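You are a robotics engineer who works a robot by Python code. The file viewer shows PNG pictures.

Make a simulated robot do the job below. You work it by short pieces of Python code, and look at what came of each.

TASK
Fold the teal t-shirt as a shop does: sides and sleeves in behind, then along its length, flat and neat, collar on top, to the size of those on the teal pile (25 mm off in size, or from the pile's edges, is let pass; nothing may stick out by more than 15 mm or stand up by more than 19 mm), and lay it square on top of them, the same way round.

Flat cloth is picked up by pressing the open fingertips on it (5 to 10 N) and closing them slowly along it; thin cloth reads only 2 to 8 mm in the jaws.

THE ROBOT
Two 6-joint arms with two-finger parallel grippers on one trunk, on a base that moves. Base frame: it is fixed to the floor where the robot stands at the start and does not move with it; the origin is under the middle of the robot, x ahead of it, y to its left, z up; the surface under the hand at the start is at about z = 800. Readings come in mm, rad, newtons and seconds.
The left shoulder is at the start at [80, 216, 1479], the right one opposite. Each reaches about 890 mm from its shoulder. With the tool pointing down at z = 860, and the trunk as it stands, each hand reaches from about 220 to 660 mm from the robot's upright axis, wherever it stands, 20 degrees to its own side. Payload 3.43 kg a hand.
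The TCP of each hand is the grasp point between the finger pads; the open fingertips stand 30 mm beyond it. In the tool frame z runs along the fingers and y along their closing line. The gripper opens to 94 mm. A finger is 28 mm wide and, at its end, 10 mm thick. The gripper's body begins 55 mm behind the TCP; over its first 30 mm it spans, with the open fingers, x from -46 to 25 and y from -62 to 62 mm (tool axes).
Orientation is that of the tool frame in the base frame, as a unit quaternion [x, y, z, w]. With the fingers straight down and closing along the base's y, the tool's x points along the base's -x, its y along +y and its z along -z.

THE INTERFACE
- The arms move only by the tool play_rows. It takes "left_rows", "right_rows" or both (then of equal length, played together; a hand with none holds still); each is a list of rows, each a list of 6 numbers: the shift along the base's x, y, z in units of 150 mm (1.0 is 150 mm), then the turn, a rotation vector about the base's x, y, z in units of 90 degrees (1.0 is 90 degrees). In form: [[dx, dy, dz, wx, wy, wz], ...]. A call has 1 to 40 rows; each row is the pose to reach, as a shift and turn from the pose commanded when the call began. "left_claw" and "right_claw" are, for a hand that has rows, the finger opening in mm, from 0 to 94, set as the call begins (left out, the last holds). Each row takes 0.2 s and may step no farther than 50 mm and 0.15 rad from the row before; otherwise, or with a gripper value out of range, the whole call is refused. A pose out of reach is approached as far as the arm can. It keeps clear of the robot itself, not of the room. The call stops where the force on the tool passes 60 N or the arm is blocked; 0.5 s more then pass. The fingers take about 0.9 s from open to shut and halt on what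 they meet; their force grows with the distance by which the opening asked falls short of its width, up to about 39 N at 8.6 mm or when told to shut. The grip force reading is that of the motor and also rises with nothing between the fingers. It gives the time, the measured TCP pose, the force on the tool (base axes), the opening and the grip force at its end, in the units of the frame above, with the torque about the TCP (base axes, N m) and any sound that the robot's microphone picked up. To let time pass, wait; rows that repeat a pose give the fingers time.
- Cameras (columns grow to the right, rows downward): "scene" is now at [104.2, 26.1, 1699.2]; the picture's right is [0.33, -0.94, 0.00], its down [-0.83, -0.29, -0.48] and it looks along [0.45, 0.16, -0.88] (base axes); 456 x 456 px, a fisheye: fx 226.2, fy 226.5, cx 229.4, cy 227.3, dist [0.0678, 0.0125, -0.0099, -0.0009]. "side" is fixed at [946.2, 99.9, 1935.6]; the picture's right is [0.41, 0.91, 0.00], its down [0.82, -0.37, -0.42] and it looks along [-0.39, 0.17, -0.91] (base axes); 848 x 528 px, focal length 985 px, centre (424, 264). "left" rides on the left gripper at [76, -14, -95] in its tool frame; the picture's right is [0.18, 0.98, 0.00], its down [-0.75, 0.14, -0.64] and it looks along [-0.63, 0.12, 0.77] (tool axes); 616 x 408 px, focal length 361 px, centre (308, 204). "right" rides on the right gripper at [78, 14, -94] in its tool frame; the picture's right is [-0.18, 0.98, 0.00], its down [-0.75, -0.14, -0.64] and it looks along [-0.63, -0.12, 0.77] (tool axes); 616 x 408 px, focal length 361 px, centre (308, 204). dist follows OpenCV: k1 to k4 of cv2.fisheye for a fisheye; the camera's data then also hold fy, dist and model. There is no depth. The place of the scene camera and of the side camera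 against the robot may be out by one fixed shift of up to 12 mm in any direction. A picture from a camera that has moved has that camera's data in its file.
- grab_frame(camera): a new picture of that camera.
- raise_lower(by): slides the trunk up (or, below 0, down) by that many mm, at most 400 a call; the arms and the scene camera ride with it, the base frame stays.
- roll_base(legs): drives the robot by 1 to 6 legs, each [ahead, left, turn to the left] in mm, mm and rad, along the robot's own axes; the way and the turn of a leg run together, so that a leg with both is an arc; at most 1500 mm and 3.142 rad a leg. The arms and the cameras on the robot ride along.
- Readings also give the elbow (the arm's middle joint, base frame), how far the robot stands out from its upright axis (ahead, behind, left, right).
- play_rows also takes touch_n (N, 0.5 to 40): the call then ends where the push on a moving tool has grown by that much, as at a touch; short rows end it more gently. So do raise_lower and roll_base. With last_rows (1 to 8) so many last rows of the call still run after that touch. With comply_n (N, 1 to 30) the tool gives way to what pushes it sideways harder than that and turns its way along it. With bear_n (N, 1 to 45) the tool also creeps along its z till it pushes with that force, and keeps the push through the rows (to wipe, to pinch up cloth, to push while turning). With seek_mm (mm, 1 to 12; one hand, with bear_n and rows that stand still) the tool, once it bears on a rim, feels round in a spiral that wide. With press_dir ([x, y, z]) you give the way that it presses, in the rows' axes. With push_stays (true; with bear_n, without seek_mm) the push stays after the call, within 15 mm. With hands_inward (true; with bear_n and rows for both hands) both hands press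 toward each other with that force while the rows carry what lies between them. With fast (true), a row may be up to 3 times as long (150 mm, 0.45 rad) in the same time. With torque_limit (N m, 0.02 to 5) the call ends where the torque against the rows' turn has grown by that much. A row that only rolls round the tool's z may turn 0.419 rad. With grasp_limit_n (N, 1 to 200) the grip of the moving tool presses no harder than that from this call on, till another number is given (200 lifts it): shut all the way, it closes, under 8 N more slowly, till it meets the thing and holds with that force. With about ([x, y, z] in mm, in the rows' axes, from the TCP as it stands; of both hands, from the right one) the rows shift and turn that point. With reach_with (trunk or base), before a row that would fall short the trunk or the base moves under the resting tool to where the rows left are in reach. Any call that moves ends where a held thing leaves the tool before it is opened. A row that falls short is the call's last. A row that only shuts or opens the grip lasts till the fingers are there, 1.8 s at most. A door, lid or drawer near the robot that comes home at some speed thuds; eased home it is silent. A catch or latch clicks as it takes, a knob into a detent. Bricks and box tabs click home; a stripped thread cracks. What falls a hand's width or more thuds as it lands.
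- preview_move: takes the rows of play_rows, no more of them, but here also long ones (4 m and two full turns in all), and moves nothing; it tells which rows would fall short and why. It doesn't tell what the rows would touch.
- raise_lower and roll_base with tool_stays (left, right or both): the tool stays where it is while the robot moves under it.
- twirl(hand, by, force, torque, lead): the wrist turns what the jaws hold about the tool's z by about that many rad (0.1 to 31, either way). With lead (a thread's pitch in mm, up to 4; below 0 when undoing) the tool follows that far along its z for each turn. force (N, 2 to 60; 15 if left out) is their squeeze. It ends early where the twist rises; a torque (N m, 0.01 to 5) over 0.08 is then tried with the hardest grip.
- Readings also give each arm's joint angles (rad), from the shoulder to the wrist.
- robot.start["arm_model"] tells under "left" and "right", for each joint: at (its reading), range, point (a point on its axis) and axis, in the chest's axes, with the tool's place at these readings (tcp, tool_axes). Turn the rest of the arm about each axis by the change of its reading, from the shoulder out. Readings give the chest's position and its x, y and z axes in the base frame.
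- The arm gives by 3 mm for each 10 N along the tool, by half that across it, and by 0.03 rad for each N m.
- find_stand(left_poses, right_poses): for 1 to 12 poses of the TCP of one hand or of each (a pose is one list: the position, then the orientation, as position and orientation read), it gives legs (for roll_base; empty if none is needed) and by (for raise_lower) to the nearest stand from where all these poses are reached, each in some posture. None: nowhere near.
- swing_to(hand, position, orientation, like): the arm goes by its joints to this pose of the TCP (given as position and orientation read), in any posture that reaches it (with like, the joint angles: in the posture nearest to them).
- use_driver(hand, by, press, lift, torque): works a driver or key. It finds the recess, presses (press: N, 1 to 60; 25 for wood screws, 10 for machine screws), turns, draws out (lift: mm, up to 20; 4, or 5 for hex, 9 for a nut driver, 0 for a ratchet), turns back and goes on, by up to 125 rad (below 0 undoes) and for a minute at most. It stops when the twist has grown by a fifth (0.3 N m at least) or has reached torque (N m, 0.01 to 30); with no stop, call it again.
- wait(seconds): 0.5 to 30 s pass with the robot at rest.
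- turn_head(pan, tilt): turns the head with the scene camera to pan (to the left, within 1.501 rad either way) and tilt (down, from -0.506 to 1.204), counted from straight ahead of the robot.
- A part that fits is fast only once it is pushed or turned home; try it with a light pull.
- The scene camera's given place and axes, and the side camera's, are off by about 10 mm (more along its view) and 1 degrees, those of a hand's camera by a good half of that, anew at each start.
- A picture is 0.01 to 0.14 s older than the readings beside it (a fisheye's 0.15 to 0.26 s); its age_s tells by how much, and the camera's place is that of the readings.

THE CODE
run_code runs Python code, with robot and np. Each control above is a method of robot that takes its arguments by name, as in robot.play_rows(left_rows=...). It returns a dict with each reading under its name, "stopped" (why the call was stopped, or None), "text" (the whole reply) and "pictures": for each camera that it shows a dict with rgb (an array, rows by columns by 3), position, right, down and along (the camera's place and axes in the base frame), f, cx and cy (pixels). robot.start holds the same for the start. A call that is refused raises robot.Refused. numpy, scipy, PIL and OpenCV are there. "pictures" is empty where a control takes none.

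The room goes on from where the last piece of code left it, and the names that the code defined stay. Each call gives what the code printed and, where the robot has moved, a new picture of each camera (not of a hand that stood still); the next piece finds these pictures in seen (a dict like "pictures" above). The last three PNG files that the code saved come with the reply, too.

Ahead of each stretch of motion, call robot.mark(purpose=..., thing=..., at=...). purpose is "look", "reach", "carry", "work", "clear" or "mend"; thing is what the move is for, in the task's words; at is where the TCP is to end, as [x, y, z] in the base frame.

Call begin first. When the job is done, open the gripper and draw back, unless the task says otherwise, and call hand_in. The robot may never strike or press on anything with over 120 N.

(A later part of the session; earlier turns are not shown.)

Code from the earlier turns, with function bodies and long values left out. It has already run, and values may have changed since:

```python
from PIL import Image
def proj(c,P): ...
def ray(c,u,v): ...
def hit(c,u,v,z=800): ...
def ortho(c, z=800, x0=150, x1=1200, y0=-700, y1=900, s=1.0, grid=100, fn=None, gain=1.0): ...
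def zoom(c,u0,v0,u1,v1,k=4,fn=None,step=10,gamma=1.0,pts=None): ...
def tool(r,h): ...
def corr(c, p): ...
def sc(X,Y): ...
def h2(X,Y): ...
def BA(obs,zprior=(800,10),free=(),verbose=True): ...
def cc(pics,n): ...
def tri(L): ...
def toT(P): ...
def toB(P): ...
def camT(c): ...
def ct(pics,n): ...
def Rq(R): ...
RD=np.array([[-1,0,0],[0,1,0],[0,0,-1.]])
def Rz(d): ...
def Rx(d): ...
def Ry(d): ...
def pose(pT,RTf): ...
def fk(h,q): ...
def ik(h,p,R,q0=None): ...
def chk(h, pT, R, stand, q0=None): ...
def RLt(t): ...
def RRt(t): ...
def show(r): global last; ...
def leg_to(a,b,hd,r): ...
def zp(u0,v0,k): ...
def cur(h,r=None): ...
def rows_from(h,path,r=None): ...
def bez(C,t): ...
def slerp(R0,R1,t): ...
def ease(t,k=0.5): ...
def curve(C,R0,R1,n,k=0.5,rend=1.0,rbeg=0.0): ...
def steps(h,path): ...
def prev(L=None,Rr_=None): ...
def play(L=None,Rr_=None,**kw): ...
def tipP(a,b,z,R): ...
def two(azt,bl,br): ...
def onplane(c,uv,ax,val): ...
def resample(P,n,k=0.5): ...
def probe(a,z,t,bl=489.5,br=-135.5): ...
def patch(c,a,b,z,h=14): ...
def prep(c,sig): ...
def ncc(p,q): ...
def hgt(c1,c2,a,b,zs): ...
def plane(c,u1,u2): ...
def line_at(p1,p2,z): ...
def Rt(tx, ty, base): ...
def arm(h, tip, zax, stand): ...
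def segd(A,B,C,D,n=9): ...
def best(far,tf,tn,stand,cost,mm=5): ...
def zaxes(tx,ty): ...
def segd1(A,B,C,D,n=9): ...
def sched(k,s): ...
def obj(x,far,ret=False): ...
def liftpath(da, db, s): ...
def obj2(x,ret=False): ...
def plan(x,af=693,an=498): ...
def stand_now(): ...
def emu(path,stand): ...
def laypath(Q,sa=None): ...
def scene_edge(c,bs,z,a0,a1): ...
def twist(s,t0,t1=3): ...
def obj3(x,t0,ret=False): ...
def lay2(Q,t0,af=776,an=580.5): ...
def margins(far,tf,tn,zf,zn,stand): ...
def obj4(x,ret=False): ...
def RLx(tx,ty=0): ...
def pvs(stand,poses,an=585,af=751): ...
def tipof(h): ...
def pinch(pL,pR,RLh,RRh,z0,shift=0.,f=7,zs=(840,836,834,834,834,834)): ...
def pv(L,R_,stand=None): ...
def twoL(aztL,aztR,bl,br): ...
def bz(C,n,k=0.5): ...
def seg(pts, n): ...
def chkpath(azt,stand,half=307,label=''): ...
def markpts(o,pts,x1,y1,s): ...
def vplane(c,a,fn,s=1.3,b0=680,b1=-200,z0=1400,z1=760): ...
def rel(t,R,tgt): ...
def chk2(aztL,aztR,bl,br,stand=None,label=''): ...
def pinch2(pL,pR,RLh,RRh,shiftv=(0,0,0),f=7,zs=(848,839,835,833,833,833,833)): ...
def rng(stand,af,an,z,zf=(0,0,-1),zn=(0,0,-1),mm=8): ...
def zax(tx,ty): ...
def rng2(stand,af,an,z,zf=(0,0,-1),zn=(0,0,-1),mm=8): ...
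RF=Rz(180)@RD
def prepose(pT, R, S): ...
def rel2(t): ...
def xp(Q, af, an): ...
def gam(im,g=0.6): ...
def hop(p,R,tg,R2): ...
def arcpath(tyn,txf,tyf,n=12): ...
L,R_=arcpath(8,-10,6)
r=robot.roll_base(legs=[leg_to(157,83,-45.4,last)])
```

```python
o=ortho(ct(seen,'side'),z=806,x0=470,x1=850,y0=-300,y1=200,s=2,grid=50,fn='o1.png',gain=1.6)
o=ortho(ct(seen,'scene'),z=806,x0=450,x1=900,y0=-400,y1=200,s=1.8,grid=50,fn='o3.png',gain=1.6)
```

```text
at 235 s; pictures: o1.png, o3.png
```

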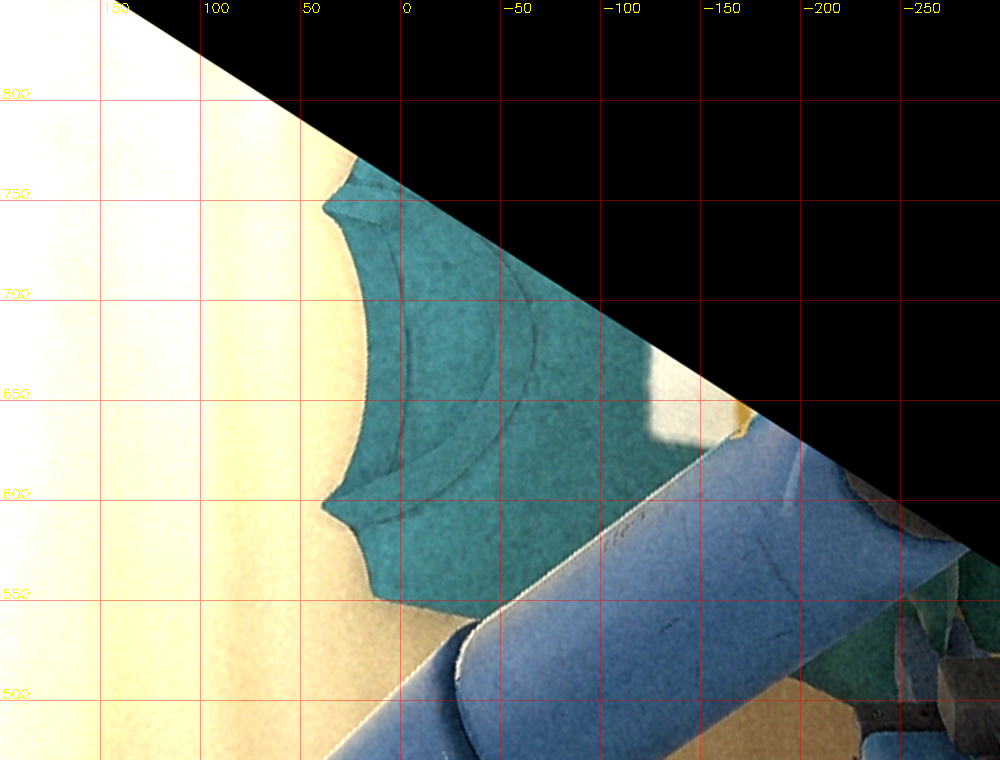

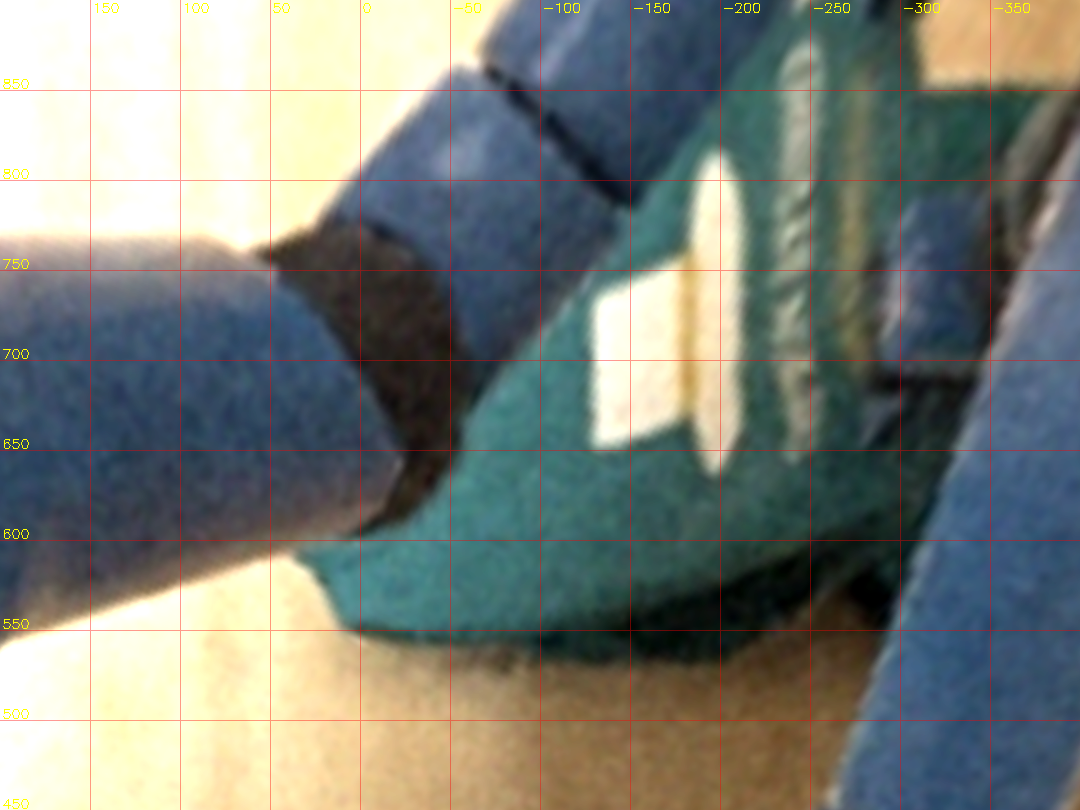

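```python
imgs=[]
for i in range(4): imgs.append(robot.grab_frame(camera='scene')['pictures']['scene']['rgb'].astype(float))
av=np.mean(imgs,0)
gam(Image.fromarray(av.astype(np.uint8)).crop((175,170,295,290)).resize((1080,1080),Image.BICUBIC),0.45).save('o1.png')
gam(Image.fromarray(seen['right']['rgb']).crop((120,0,500,200)).resize((1330,700),Image.LANCZOS),0.5).save('o2.png')
gam(Image.fromarray(seen['left']['rgb']).crop((120,0,500,200)).resize((1330,700),Image.LANCZOS),0.55).save('o3.png')
```

```text
at 235 s; pictures: o1.png, o2.png, o3.png
```

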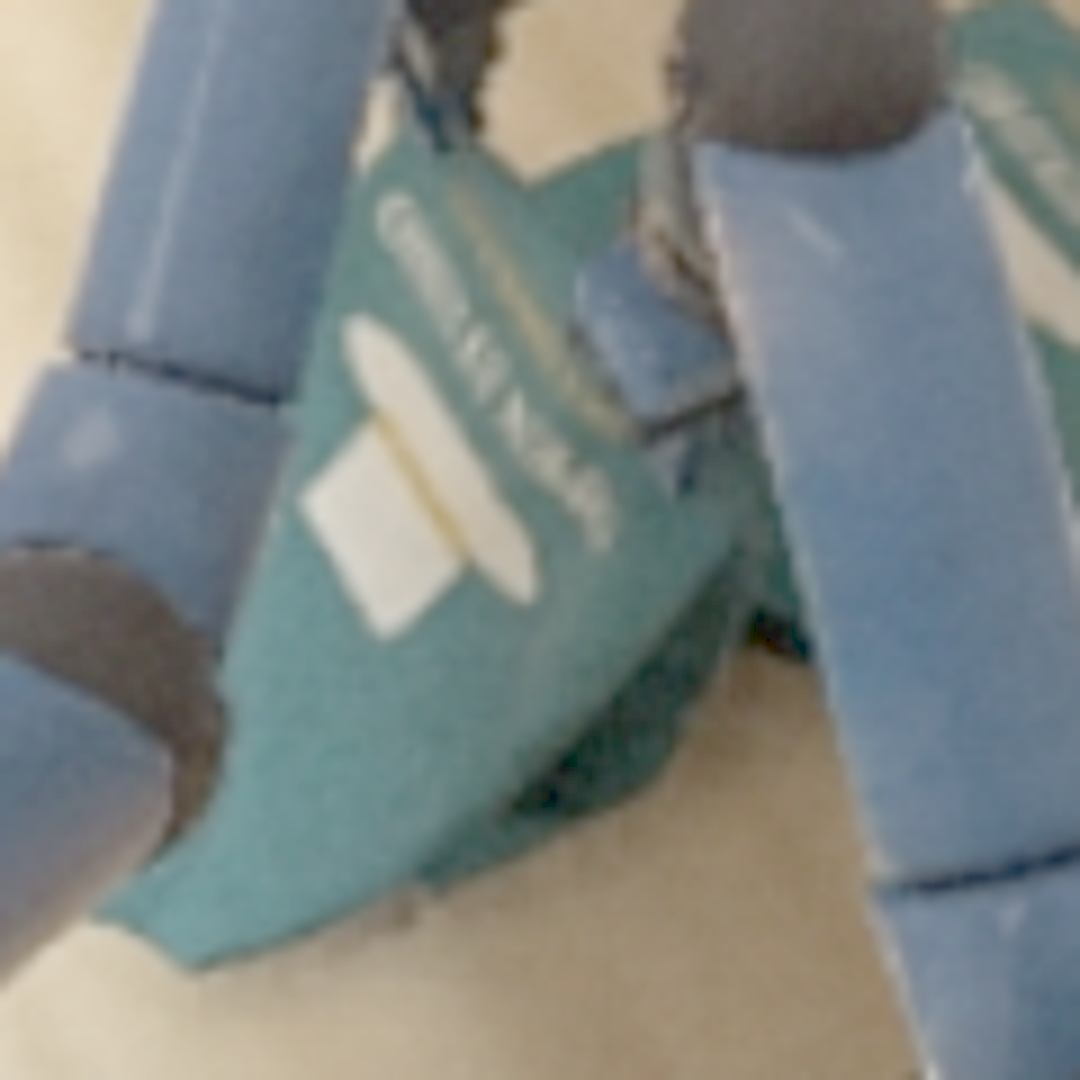

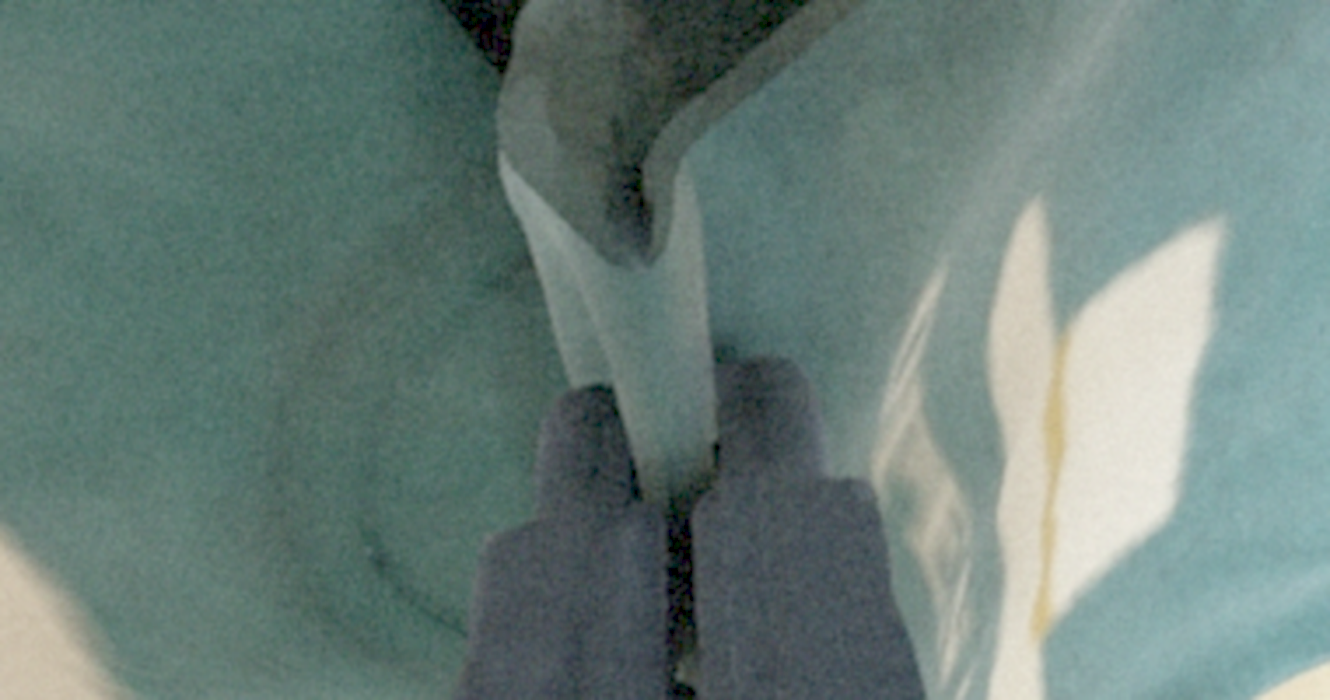

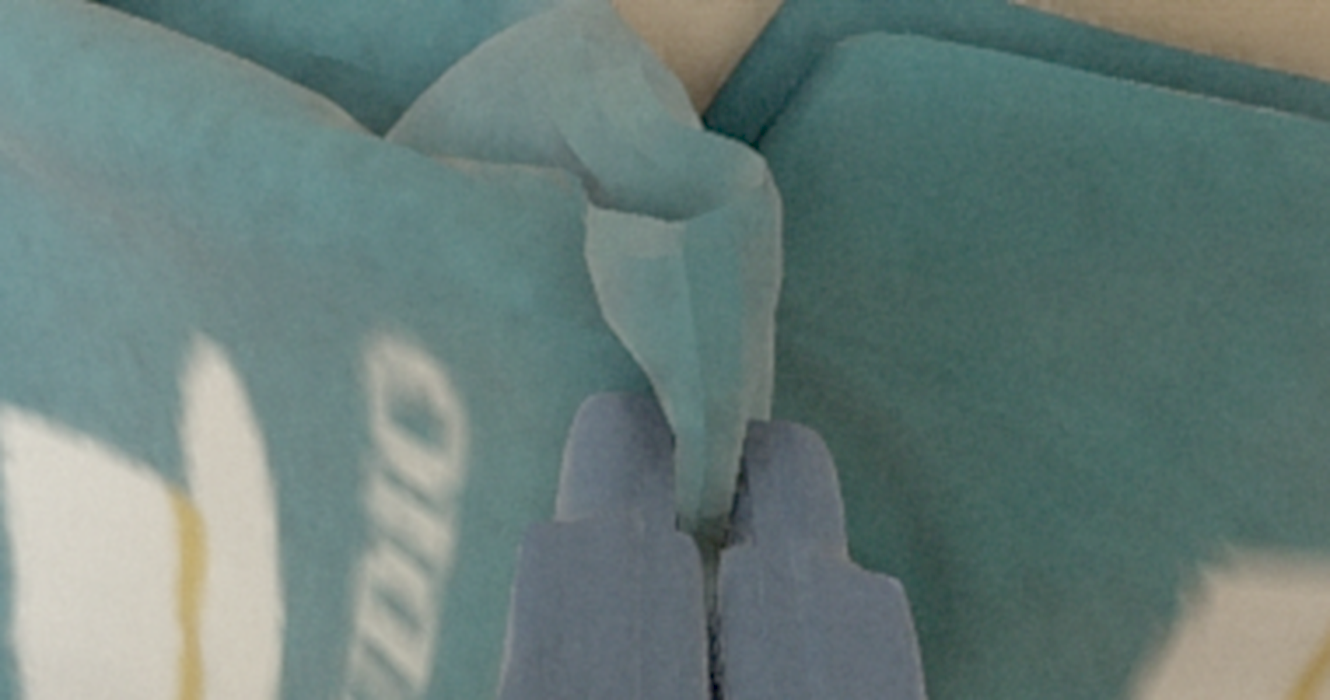

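```python
robot.mark(purpose='carry',thing='teal t-shirt (onto the teal pile)',at=list(map(float,toB([771,-520,997]))))
r=robot.roll_base(legs=[leg_to(159,-205,-45.3,last)]); show(r)
print(tipof('left'),tipof('right'))
```

```text
t 238.2 stopped None
left T [ 769.4 -525.2  997.4] zax [ 0.1  -0.17 -0.98] F [-0.2  1.2 -1.6] gap 6.1 grip 28.7 q [0.023, 0.579, 0.0, 1.464, 0.054, -1.854, -2.349]
right T [ 582.7 -530.9  996.2] zax [ 0.13  0.   -0.99] F [-0.5 -1.5 -2.1] gap 7.3 grip 28.9 q [-0.579, 0.518, 0.0, 1.576, 0.031, -1.963, -0.201]
base T [ 159.4 -210.9] head -45.64 chest z 1370.0
[ 772.391 -530.248  967.982] [ 586.653 -530.84   966.463]
at 238 s; pictures: scene, right, left, side
```

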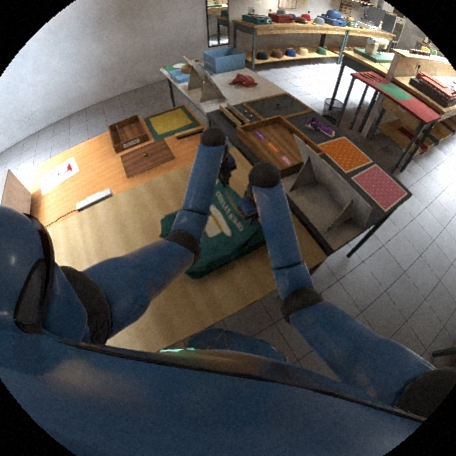

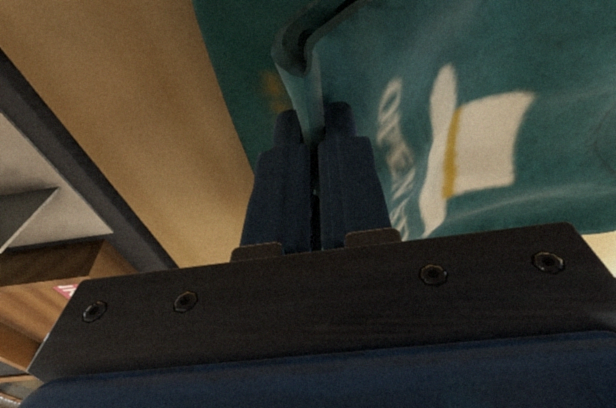

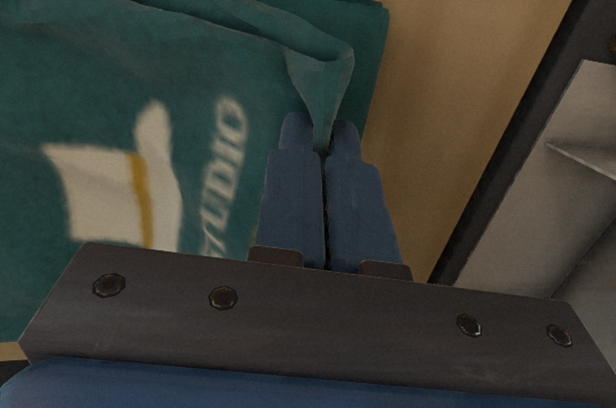

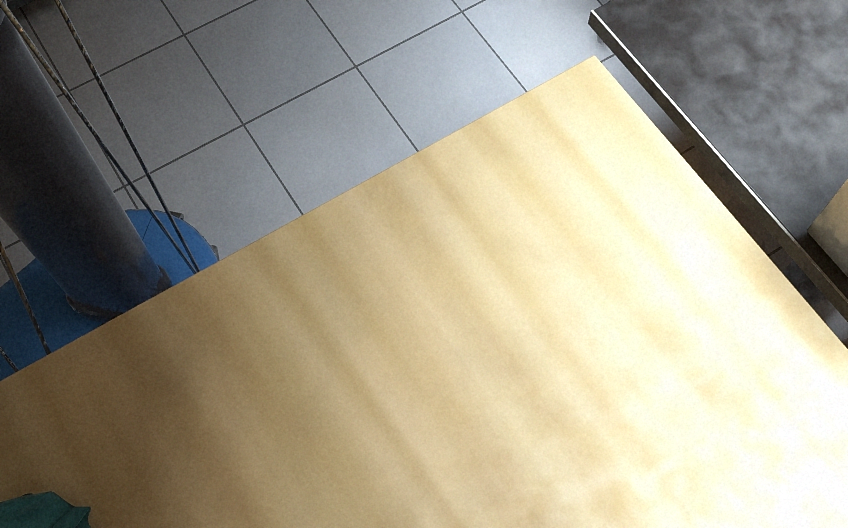

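```python
def avgpic(n,k=4):
    ps=[robot.grab_frame(camera=n)['pictures'] for i in range(k)]
    P=ps[-1]; P[n]=dict(P[n]); P[n]['rgb']=np.mean([p[n]['rgb'].astype(float) for p in ps],0).astype(np.uint8); return P
Ps=avgpic('scene'); Pd=avgpic('side')
o=ortho(ct(Ps,'scene'),z=868,x0=480,x1=880,y0=-660,y1=-170,s=2.4,grid=50,gain=1.0); gam(Image.fromarray(o),0.55).save('o1.png')
gam(Image.fromarray(Pd['side']['rgb']).crop((0,460,130,528)).resize((1300,680),Image.BICUBIC),0.5).save('o2.png')
oL=ortho(ct(seen,'left'),z=868,x0=480,x1=880,y0=-660,y1=-170,s=1.6,grid=50)
oR=ortho(ct(seen,'right'),z=868,x0=480,x1=880,y0=-660,y1=-170,s=1.6,grid=50)
gam(Image.fromarray(np.hstack([oL,oR])),0.55).save('o3.png')
c=ct(Pd,'side')
for uv in [(89,508),(74,507),(50,492),(22,495)]: print(uv,[np.round(hit(c,uv[0],uv[1],z)) for z in (830,860)])
```

```text
(89, 508) [array([ 585., -239.,  830.]), array([ 595., -233.,  860.])]
(74, 507) [array([ 575., -252.,  830.]), array([ 586., -246.,  860.])]
(50, 492) [array([ 546., -268.,  830.]), array([ 557., -261.,  860.])]
(22, 495) [array([ 532., -295.,  830.]), array([ 544., -288.,  860.])]
at 238 s; pictures: o1.png, o2.png, o3.png
```

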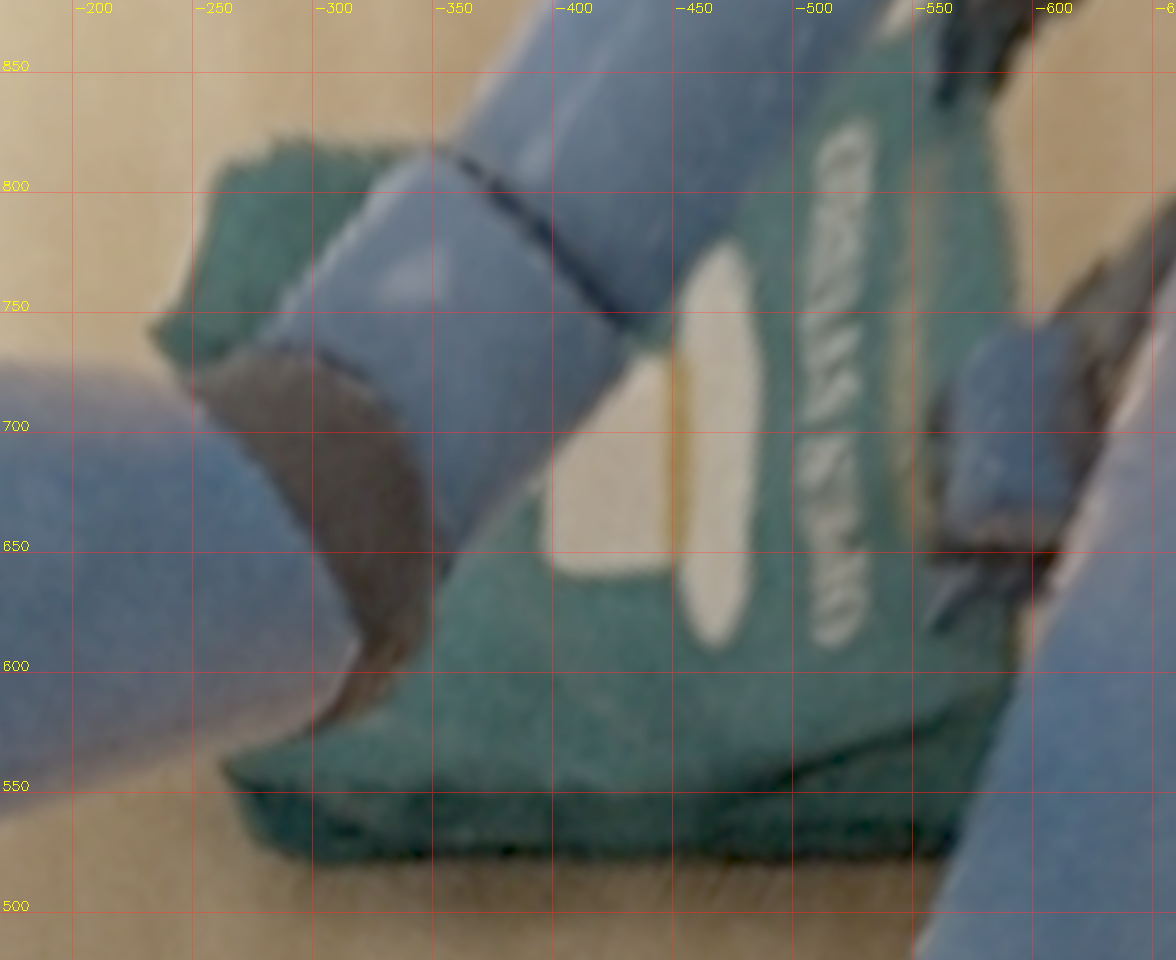

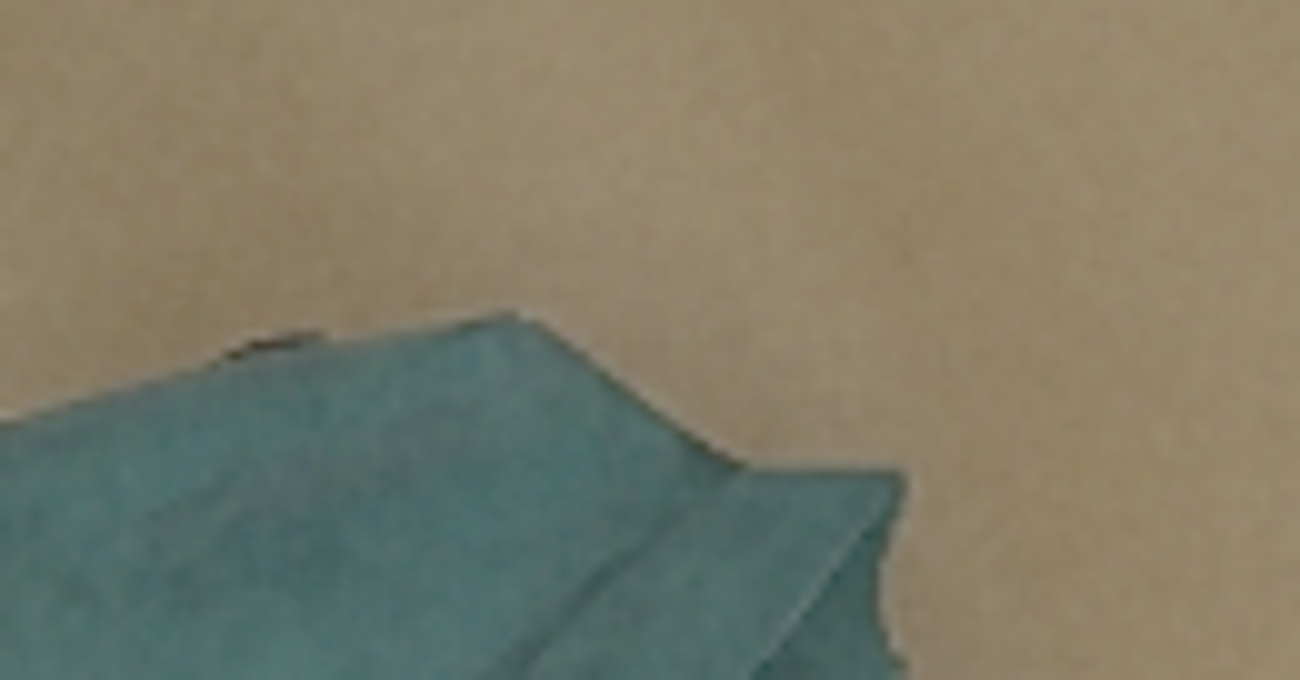

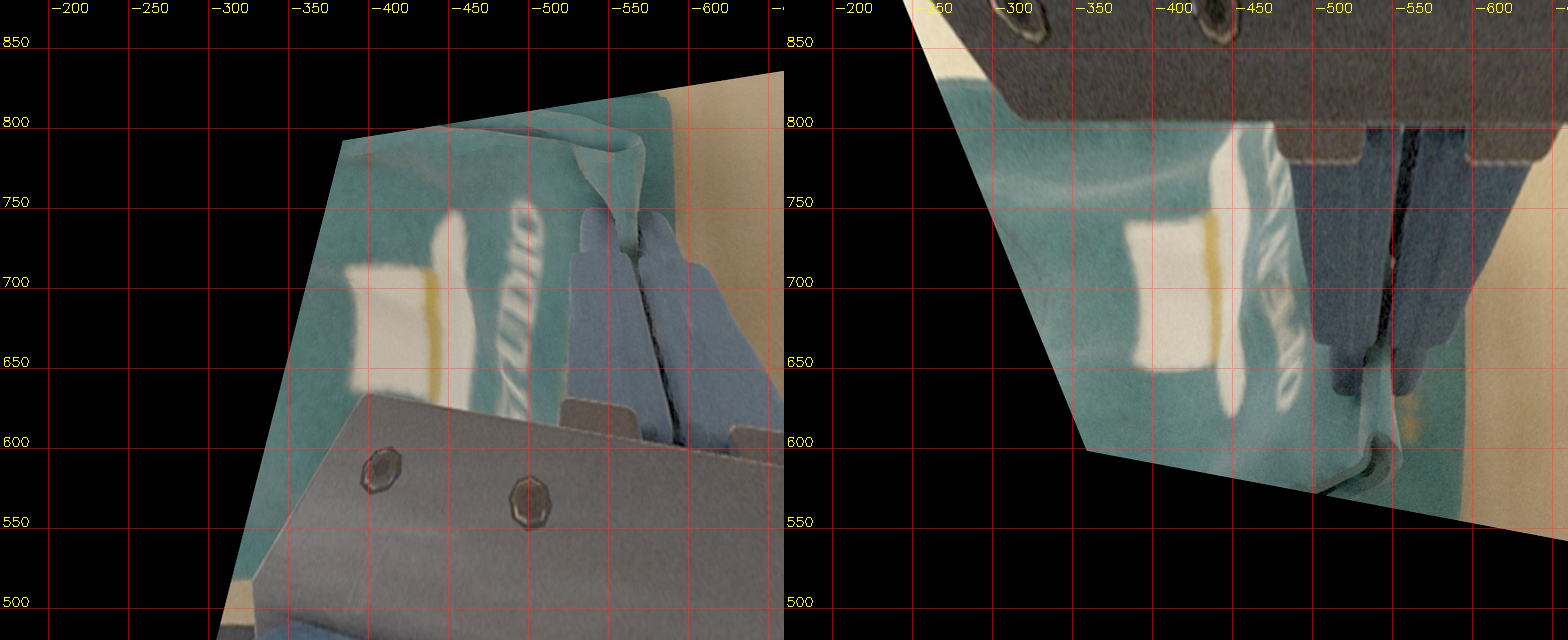

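```python
tl,tr=tipof('left'),tipof('right')
Q=resample([(-530.5,967,-10,6,0,8),(-548,942,-7,6,2,5),(-574,884,-2,6,5,0)],9,0.5)
L,R_=xp(Q,772.5,586)
print(steps('left',L),steps('right',R_))
r=pv(L,R_)
if 'every row' in r['text']:
    robot.mark(purpose='carry',thing='teal t-shirt (onto the teal pile)',at=list(map(float,toB(L[-1][0]))))
    r=play(L,R_)
```

```text
[13.213  0.02 ] [13.163  0.024]
every row is in reach
t 240.4 stopped None
left T [ 768.9 -571.7  914.4] zax [ 0.11 -0.04 -0.99] F [-0.2  1.9  0.1] gap 6.1 grip 28.8 q [-0.072, 0.703, 0.0, 0.988, -0.058, -1.592, -2.278]
right T [ 586.4 -575.2  914.5] zax [ 0.    0.08 -1.  ] F [ 1.3 -0.6 -0.9] gap 7.3 grip 29.6 q [-0.482, 0.59, 0.0, 1.19, 0.082, -1.801, -0.298]
base T [ 159.4 -210.8] head -45.64 chest z 1370.1
at 240 s; pictures: scene, right, left, side
```

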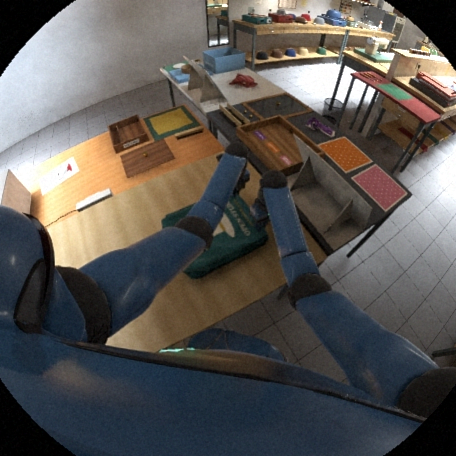

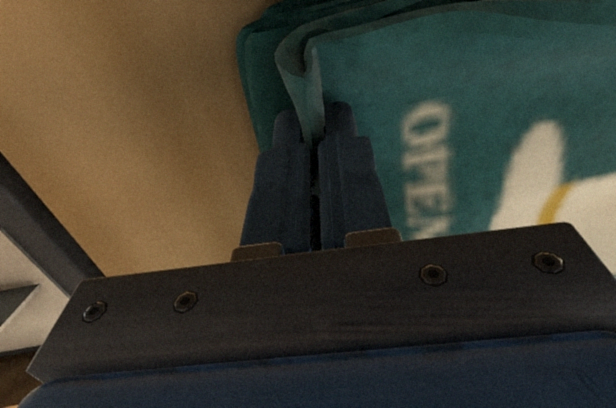

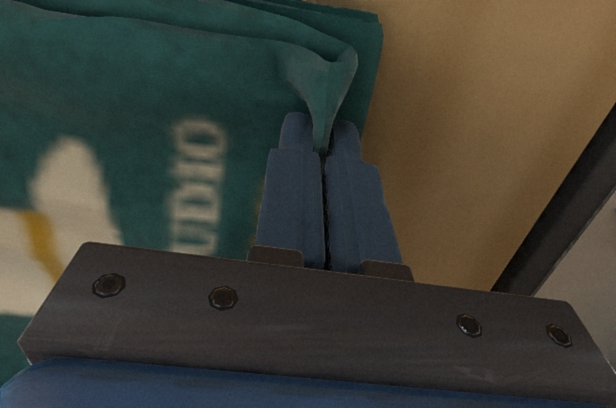

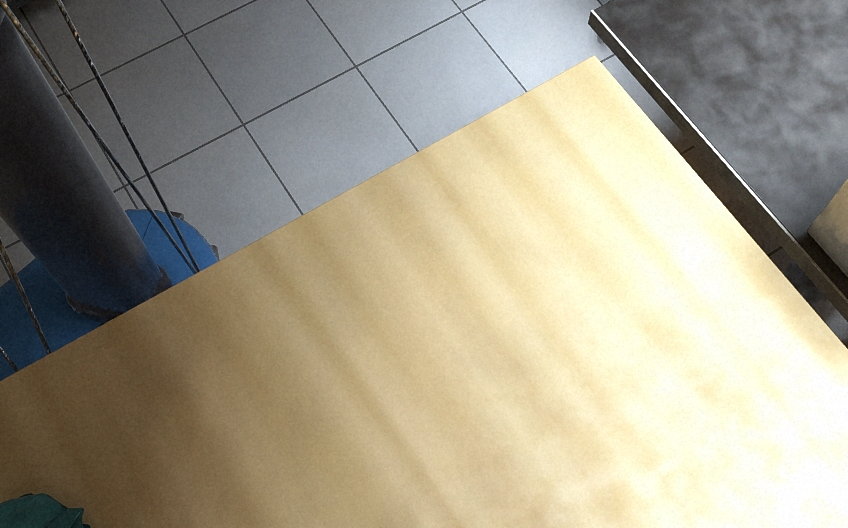

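```python
Ps=avgpic('scene'); Pd=avgpic('side')
o=ortho(ct(Ps,'scene'),z=868,x0=480,x1=880,y0=-660,y1=-170,s=2.4,grid=50,gain=1.0); gam(Image.fromarray(o),0.55).save('o1.png')
gam(Image.fromarray(Pd['side']['rgb']).crop((0,460,130,528)).resize((1300,680),Image.BICUBIC),0.5).save('o2.png')
Pl=avgpic('left'); Pr=avgpic('right')
oL=ortho(ct(Pl,'left'),z=862,x0=660,x1=860,y0=-640,y1=-400,s=3,grid=25)
oR=ortho(ct(Pr,'right'),z=862,x0=500,x1=700,y0=-640,y1=-400,s=3,grid=25)
gam(Image.fromarray(np.hstack([oL,oR])),0.5).save('o3.png')
```

```text
at 241 s; pictures: o1.png, o2.png, o3.png
```

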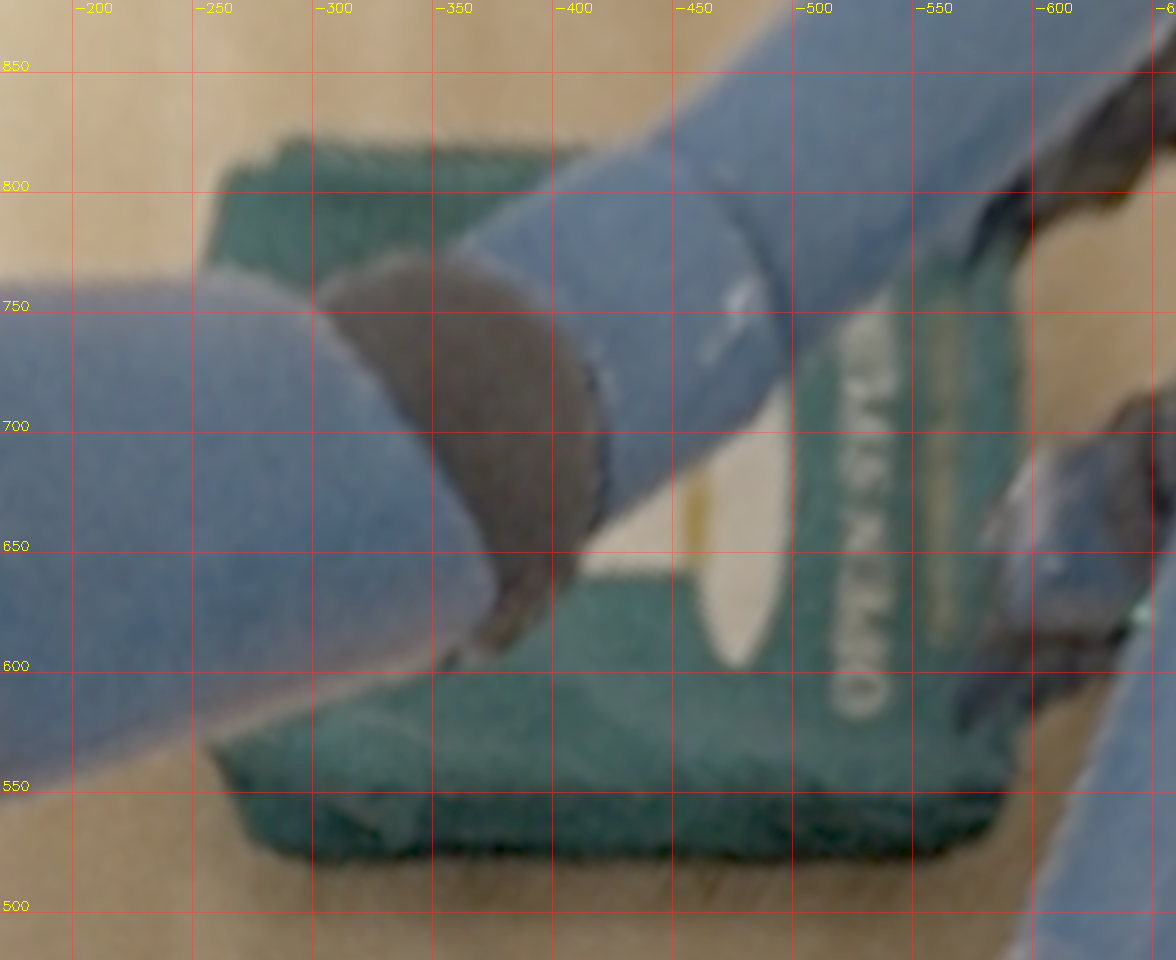

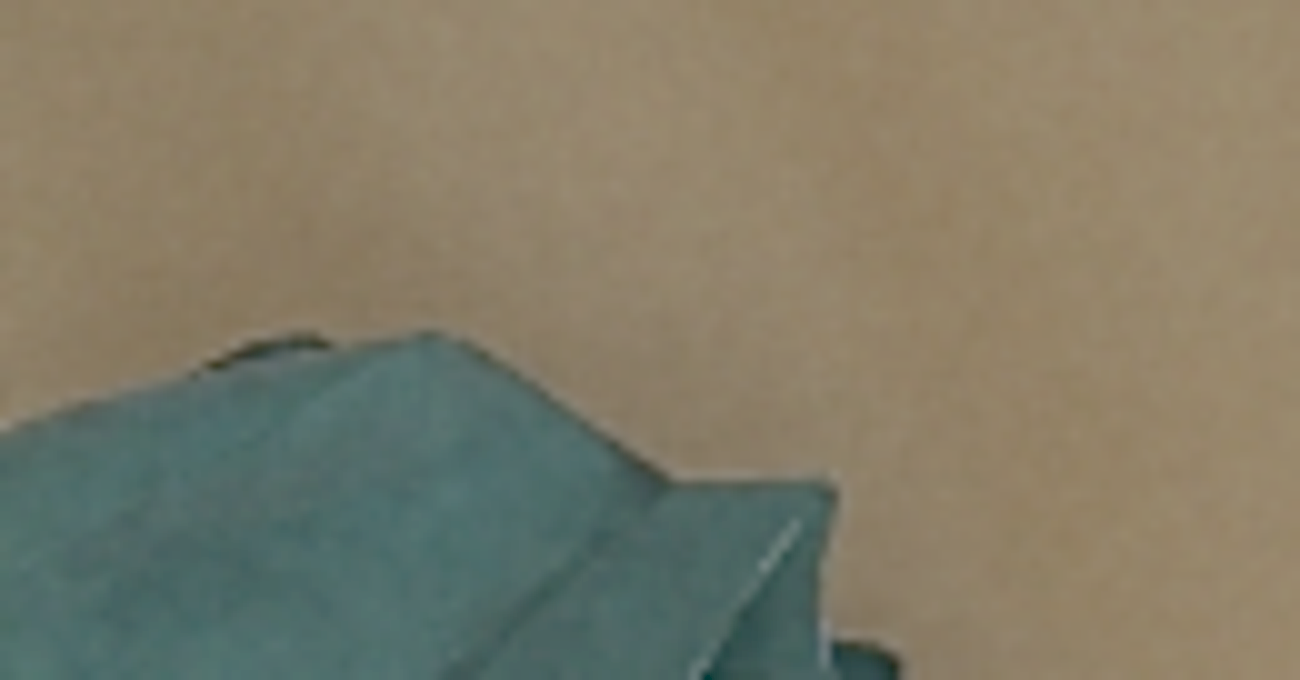

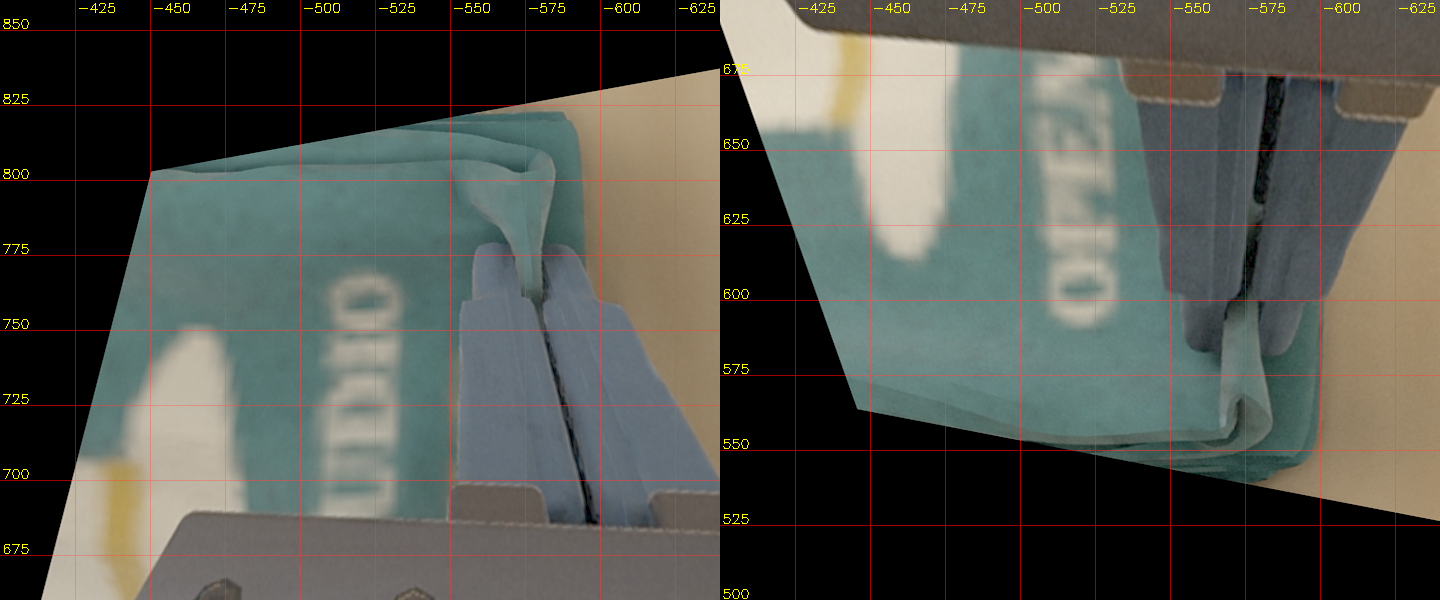

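```python
pl,Rl=cur('left'); pr,Rr=cur('right')
D=[(0,0,0),(0,-1,-1),(0,-5,0),(0,-11,6),(0,-15,20),(0,-14,42),(0,-8,66)]
L=[(pl+np.array(d),slerp(Rl,Rt(-10,8,RF),max(0,(i-2)/4))) for i,d in enumerate(D)]
R_=[(pr+np.array(d),slerp(Rr,Rt(0,6,RD),max(0,(i-2)/4))) for i,d in enumerate(D)]
r=pv(L,R_)
if 'every row' in r['text']:
    robot.mark(purpose='clear',thing='teal t-shirt',at=list(map(float,toB(L[-1][0]))))
    r=play(L,R_,left_claw=38,right_claw=38)
```

```text
every row is in reach
t 243.0 stopped None
left T [ 769.2 -579.8  980. ] zax [ 0.14 -0.17 -0.98] F [ 0.3 -0.6 -1.6] gap 38.2 grip 0.1 q [-0.056, 0.663, 0.0, 1.257, 0.01, -1.696, -2.272]
right T [ 586.  -583.2  980.4] zax [ 0.1   0.   -0.99] F [0.9 1.3 0.6] gap 38.4 grip 0.0 q [-0.485, 0.564, 0.0, 1.445, 0.037, -1.913, -0.295]
base T [ 159.4 -210.8] head -45.64 chest z 1370.0
at 243 s; pictures: scene, right, left, side
```

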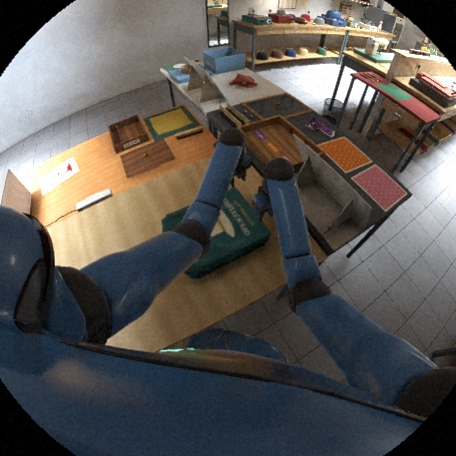

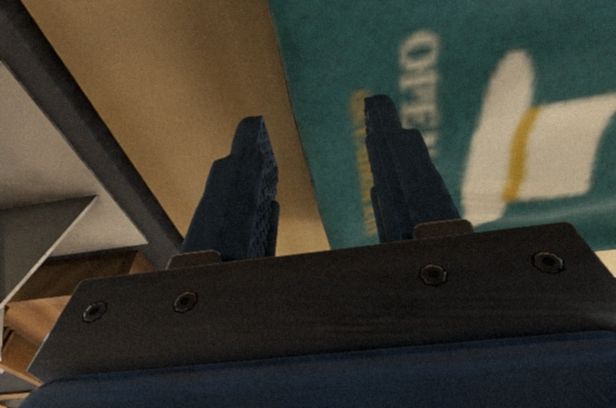

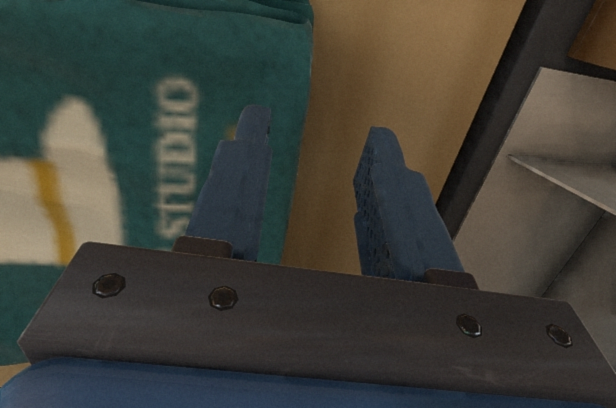

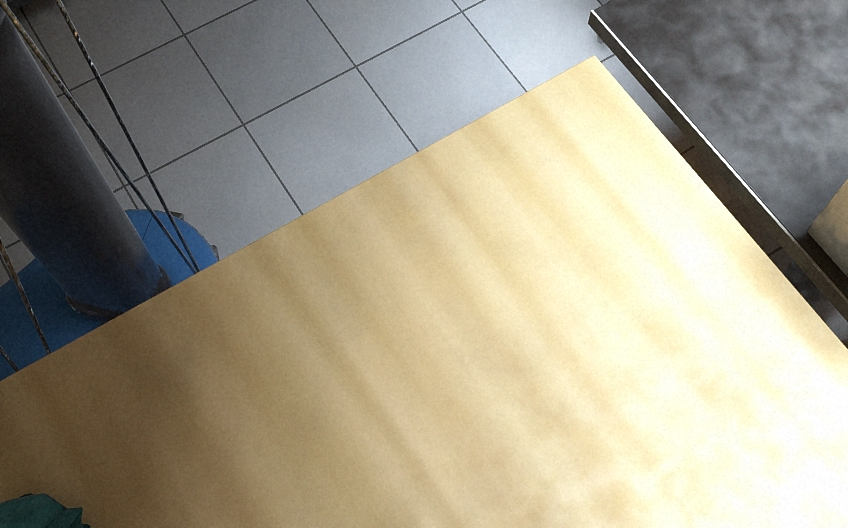

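```python
st=stand_now(); st2=(st[0],st[1],1505,st[3])
tL=tipP(835,-425,1075,Rt(-6,6,RF)); tR=tipP(520,-425,1055,Rt(0,9,RD))
pl,Rl=cur('left'); pr,Rr=cur('right'); up=np.array([0,0,135.])
L=curve([pl+up,tL[0]],Rl,tL[1],8); R_=curve([pr+up,tR[0]],Rr,tR[1],8)
r=pv(L,R_,st2)
if 'every row' in r['text']:
    robot.mark(purpose='clear',thing='teal t-shirt',at=list(map(float,toB(pl+up))))
    r=robot.raise_lower(by=135); show(r)
    robot.mark(purpose='look',thing='folded teal t-shirt on the pile',at=list(map(float,toB(tL[0]))))
    r=play(L,R_,left_claw=94,right_claw=94)
```

```text
every row is in reach
t 245.2 stopped None
left T [ 769.  -579.3 1114.4] zax [ 0.14 -0.17 -0.98] F [ 0.8 -0.  -1. ] gap 38.2 grip 0.1 q [-0.056, 0.661, 0.0, 1.255, 0.01, -1.696, -2.274]
right T [ 585.3 -583.3 1114.3] zax [ 0.1   0.   -0.99] F [ 0.6 -0.6 -1.3] gap 38.4 grip 0.1 q [-0.483, 0.562, 0.0, 1.445, 0.037, -1.911, -0.295]
base T [ 159.4 -210.8] head -45.64 chest z 1504.7
t 247.4 stopped None
left T [ 832.2 -421.9 1105. ] zax [ 0.1  -0.1  -0.99] F [-0.1 -0.4  0.5] gap 93.6 grip 0.0 q [0.23, 0.538, 0.0, 1.454, 0.037, -1.848, -2.559]
right T [ 516.2 -425.5 1085.4] zax [ 0.15  0.   -0.99] F [-0.2 -1.4 -0.7] gap 94.0 grip 0.1 q [-0.787, 0.258, 0.0, 1.829, 0.005, -1.934, -0.009]
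base T [ 159.4 -210.8] head -45.64 chest z 1504.6
at 247 s; pictures: scene, right, left, side
```

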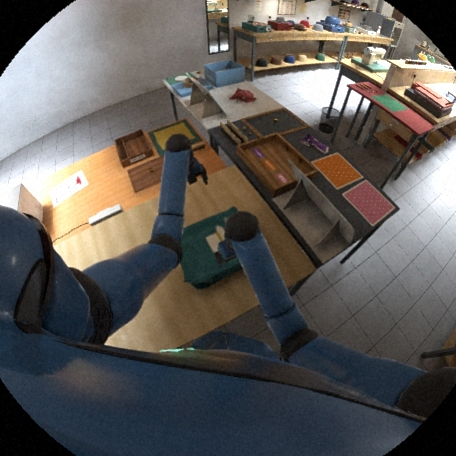

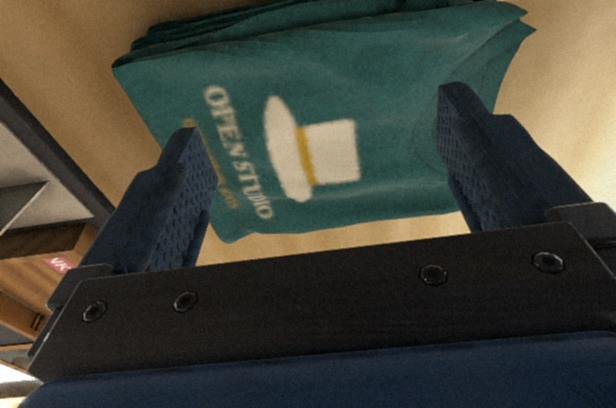

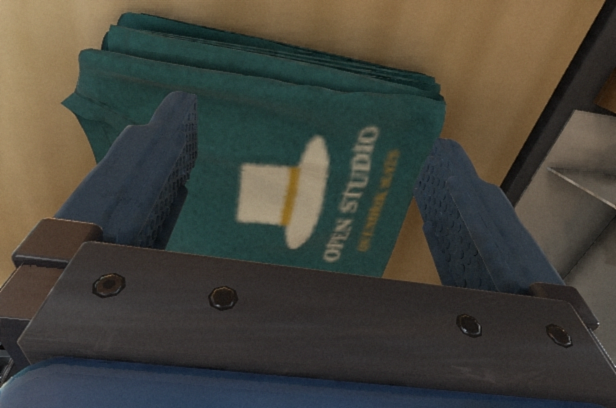

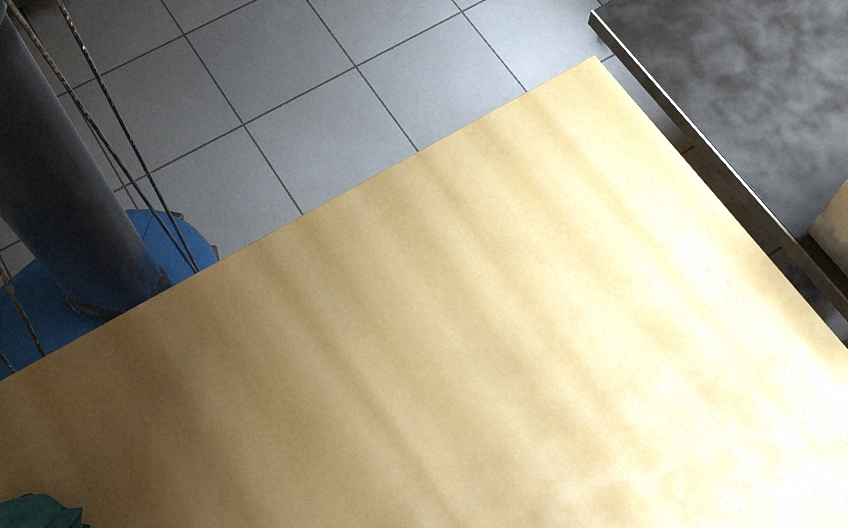

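```python
Pl=avgpic('left',8); Pr=avgpic('right',8); Ps=avgpic('scene',6); Pd=avgpic('side',6)
V1=dict(left=ct(Pl,'left'),right=ct(Pr,'right'),scene=ct(Ps,'scene'),side=ct(Pd,'side'))
gam(Image.fromarray(Pl['left']['rgb']).crop((40,0,480,290)).resize((1540,1015),Image.LANCZOS),0.55).save('o1.png')
gam(Image.fromarray(Pr['right']['rgb']).crop((100,0,550,260)).resize((1575,910),Image.LANCZOS),0.55).save('o2.png')
oL=ortho(V1['left'],z=874,x0=500,x1=860,y0=-640,y1=-200,s=1.8,grid=50)
oR=ortho(V1['right'],z=874,x0=500,x1=860,y0=-640,y1=-200,s=1.8,grid=50)
gam(Image.fromarray(np.hstack([oL,oR])),0.55).save('o3.png')
print(V1['left']['position'],V1['right']['position'])
```

```text
[ 898.636 -391.865 1206.345] [ 428.837 -416.498 1173.35 ]
at 247 s; pictures: o1.png, o2.png, o3.png
```

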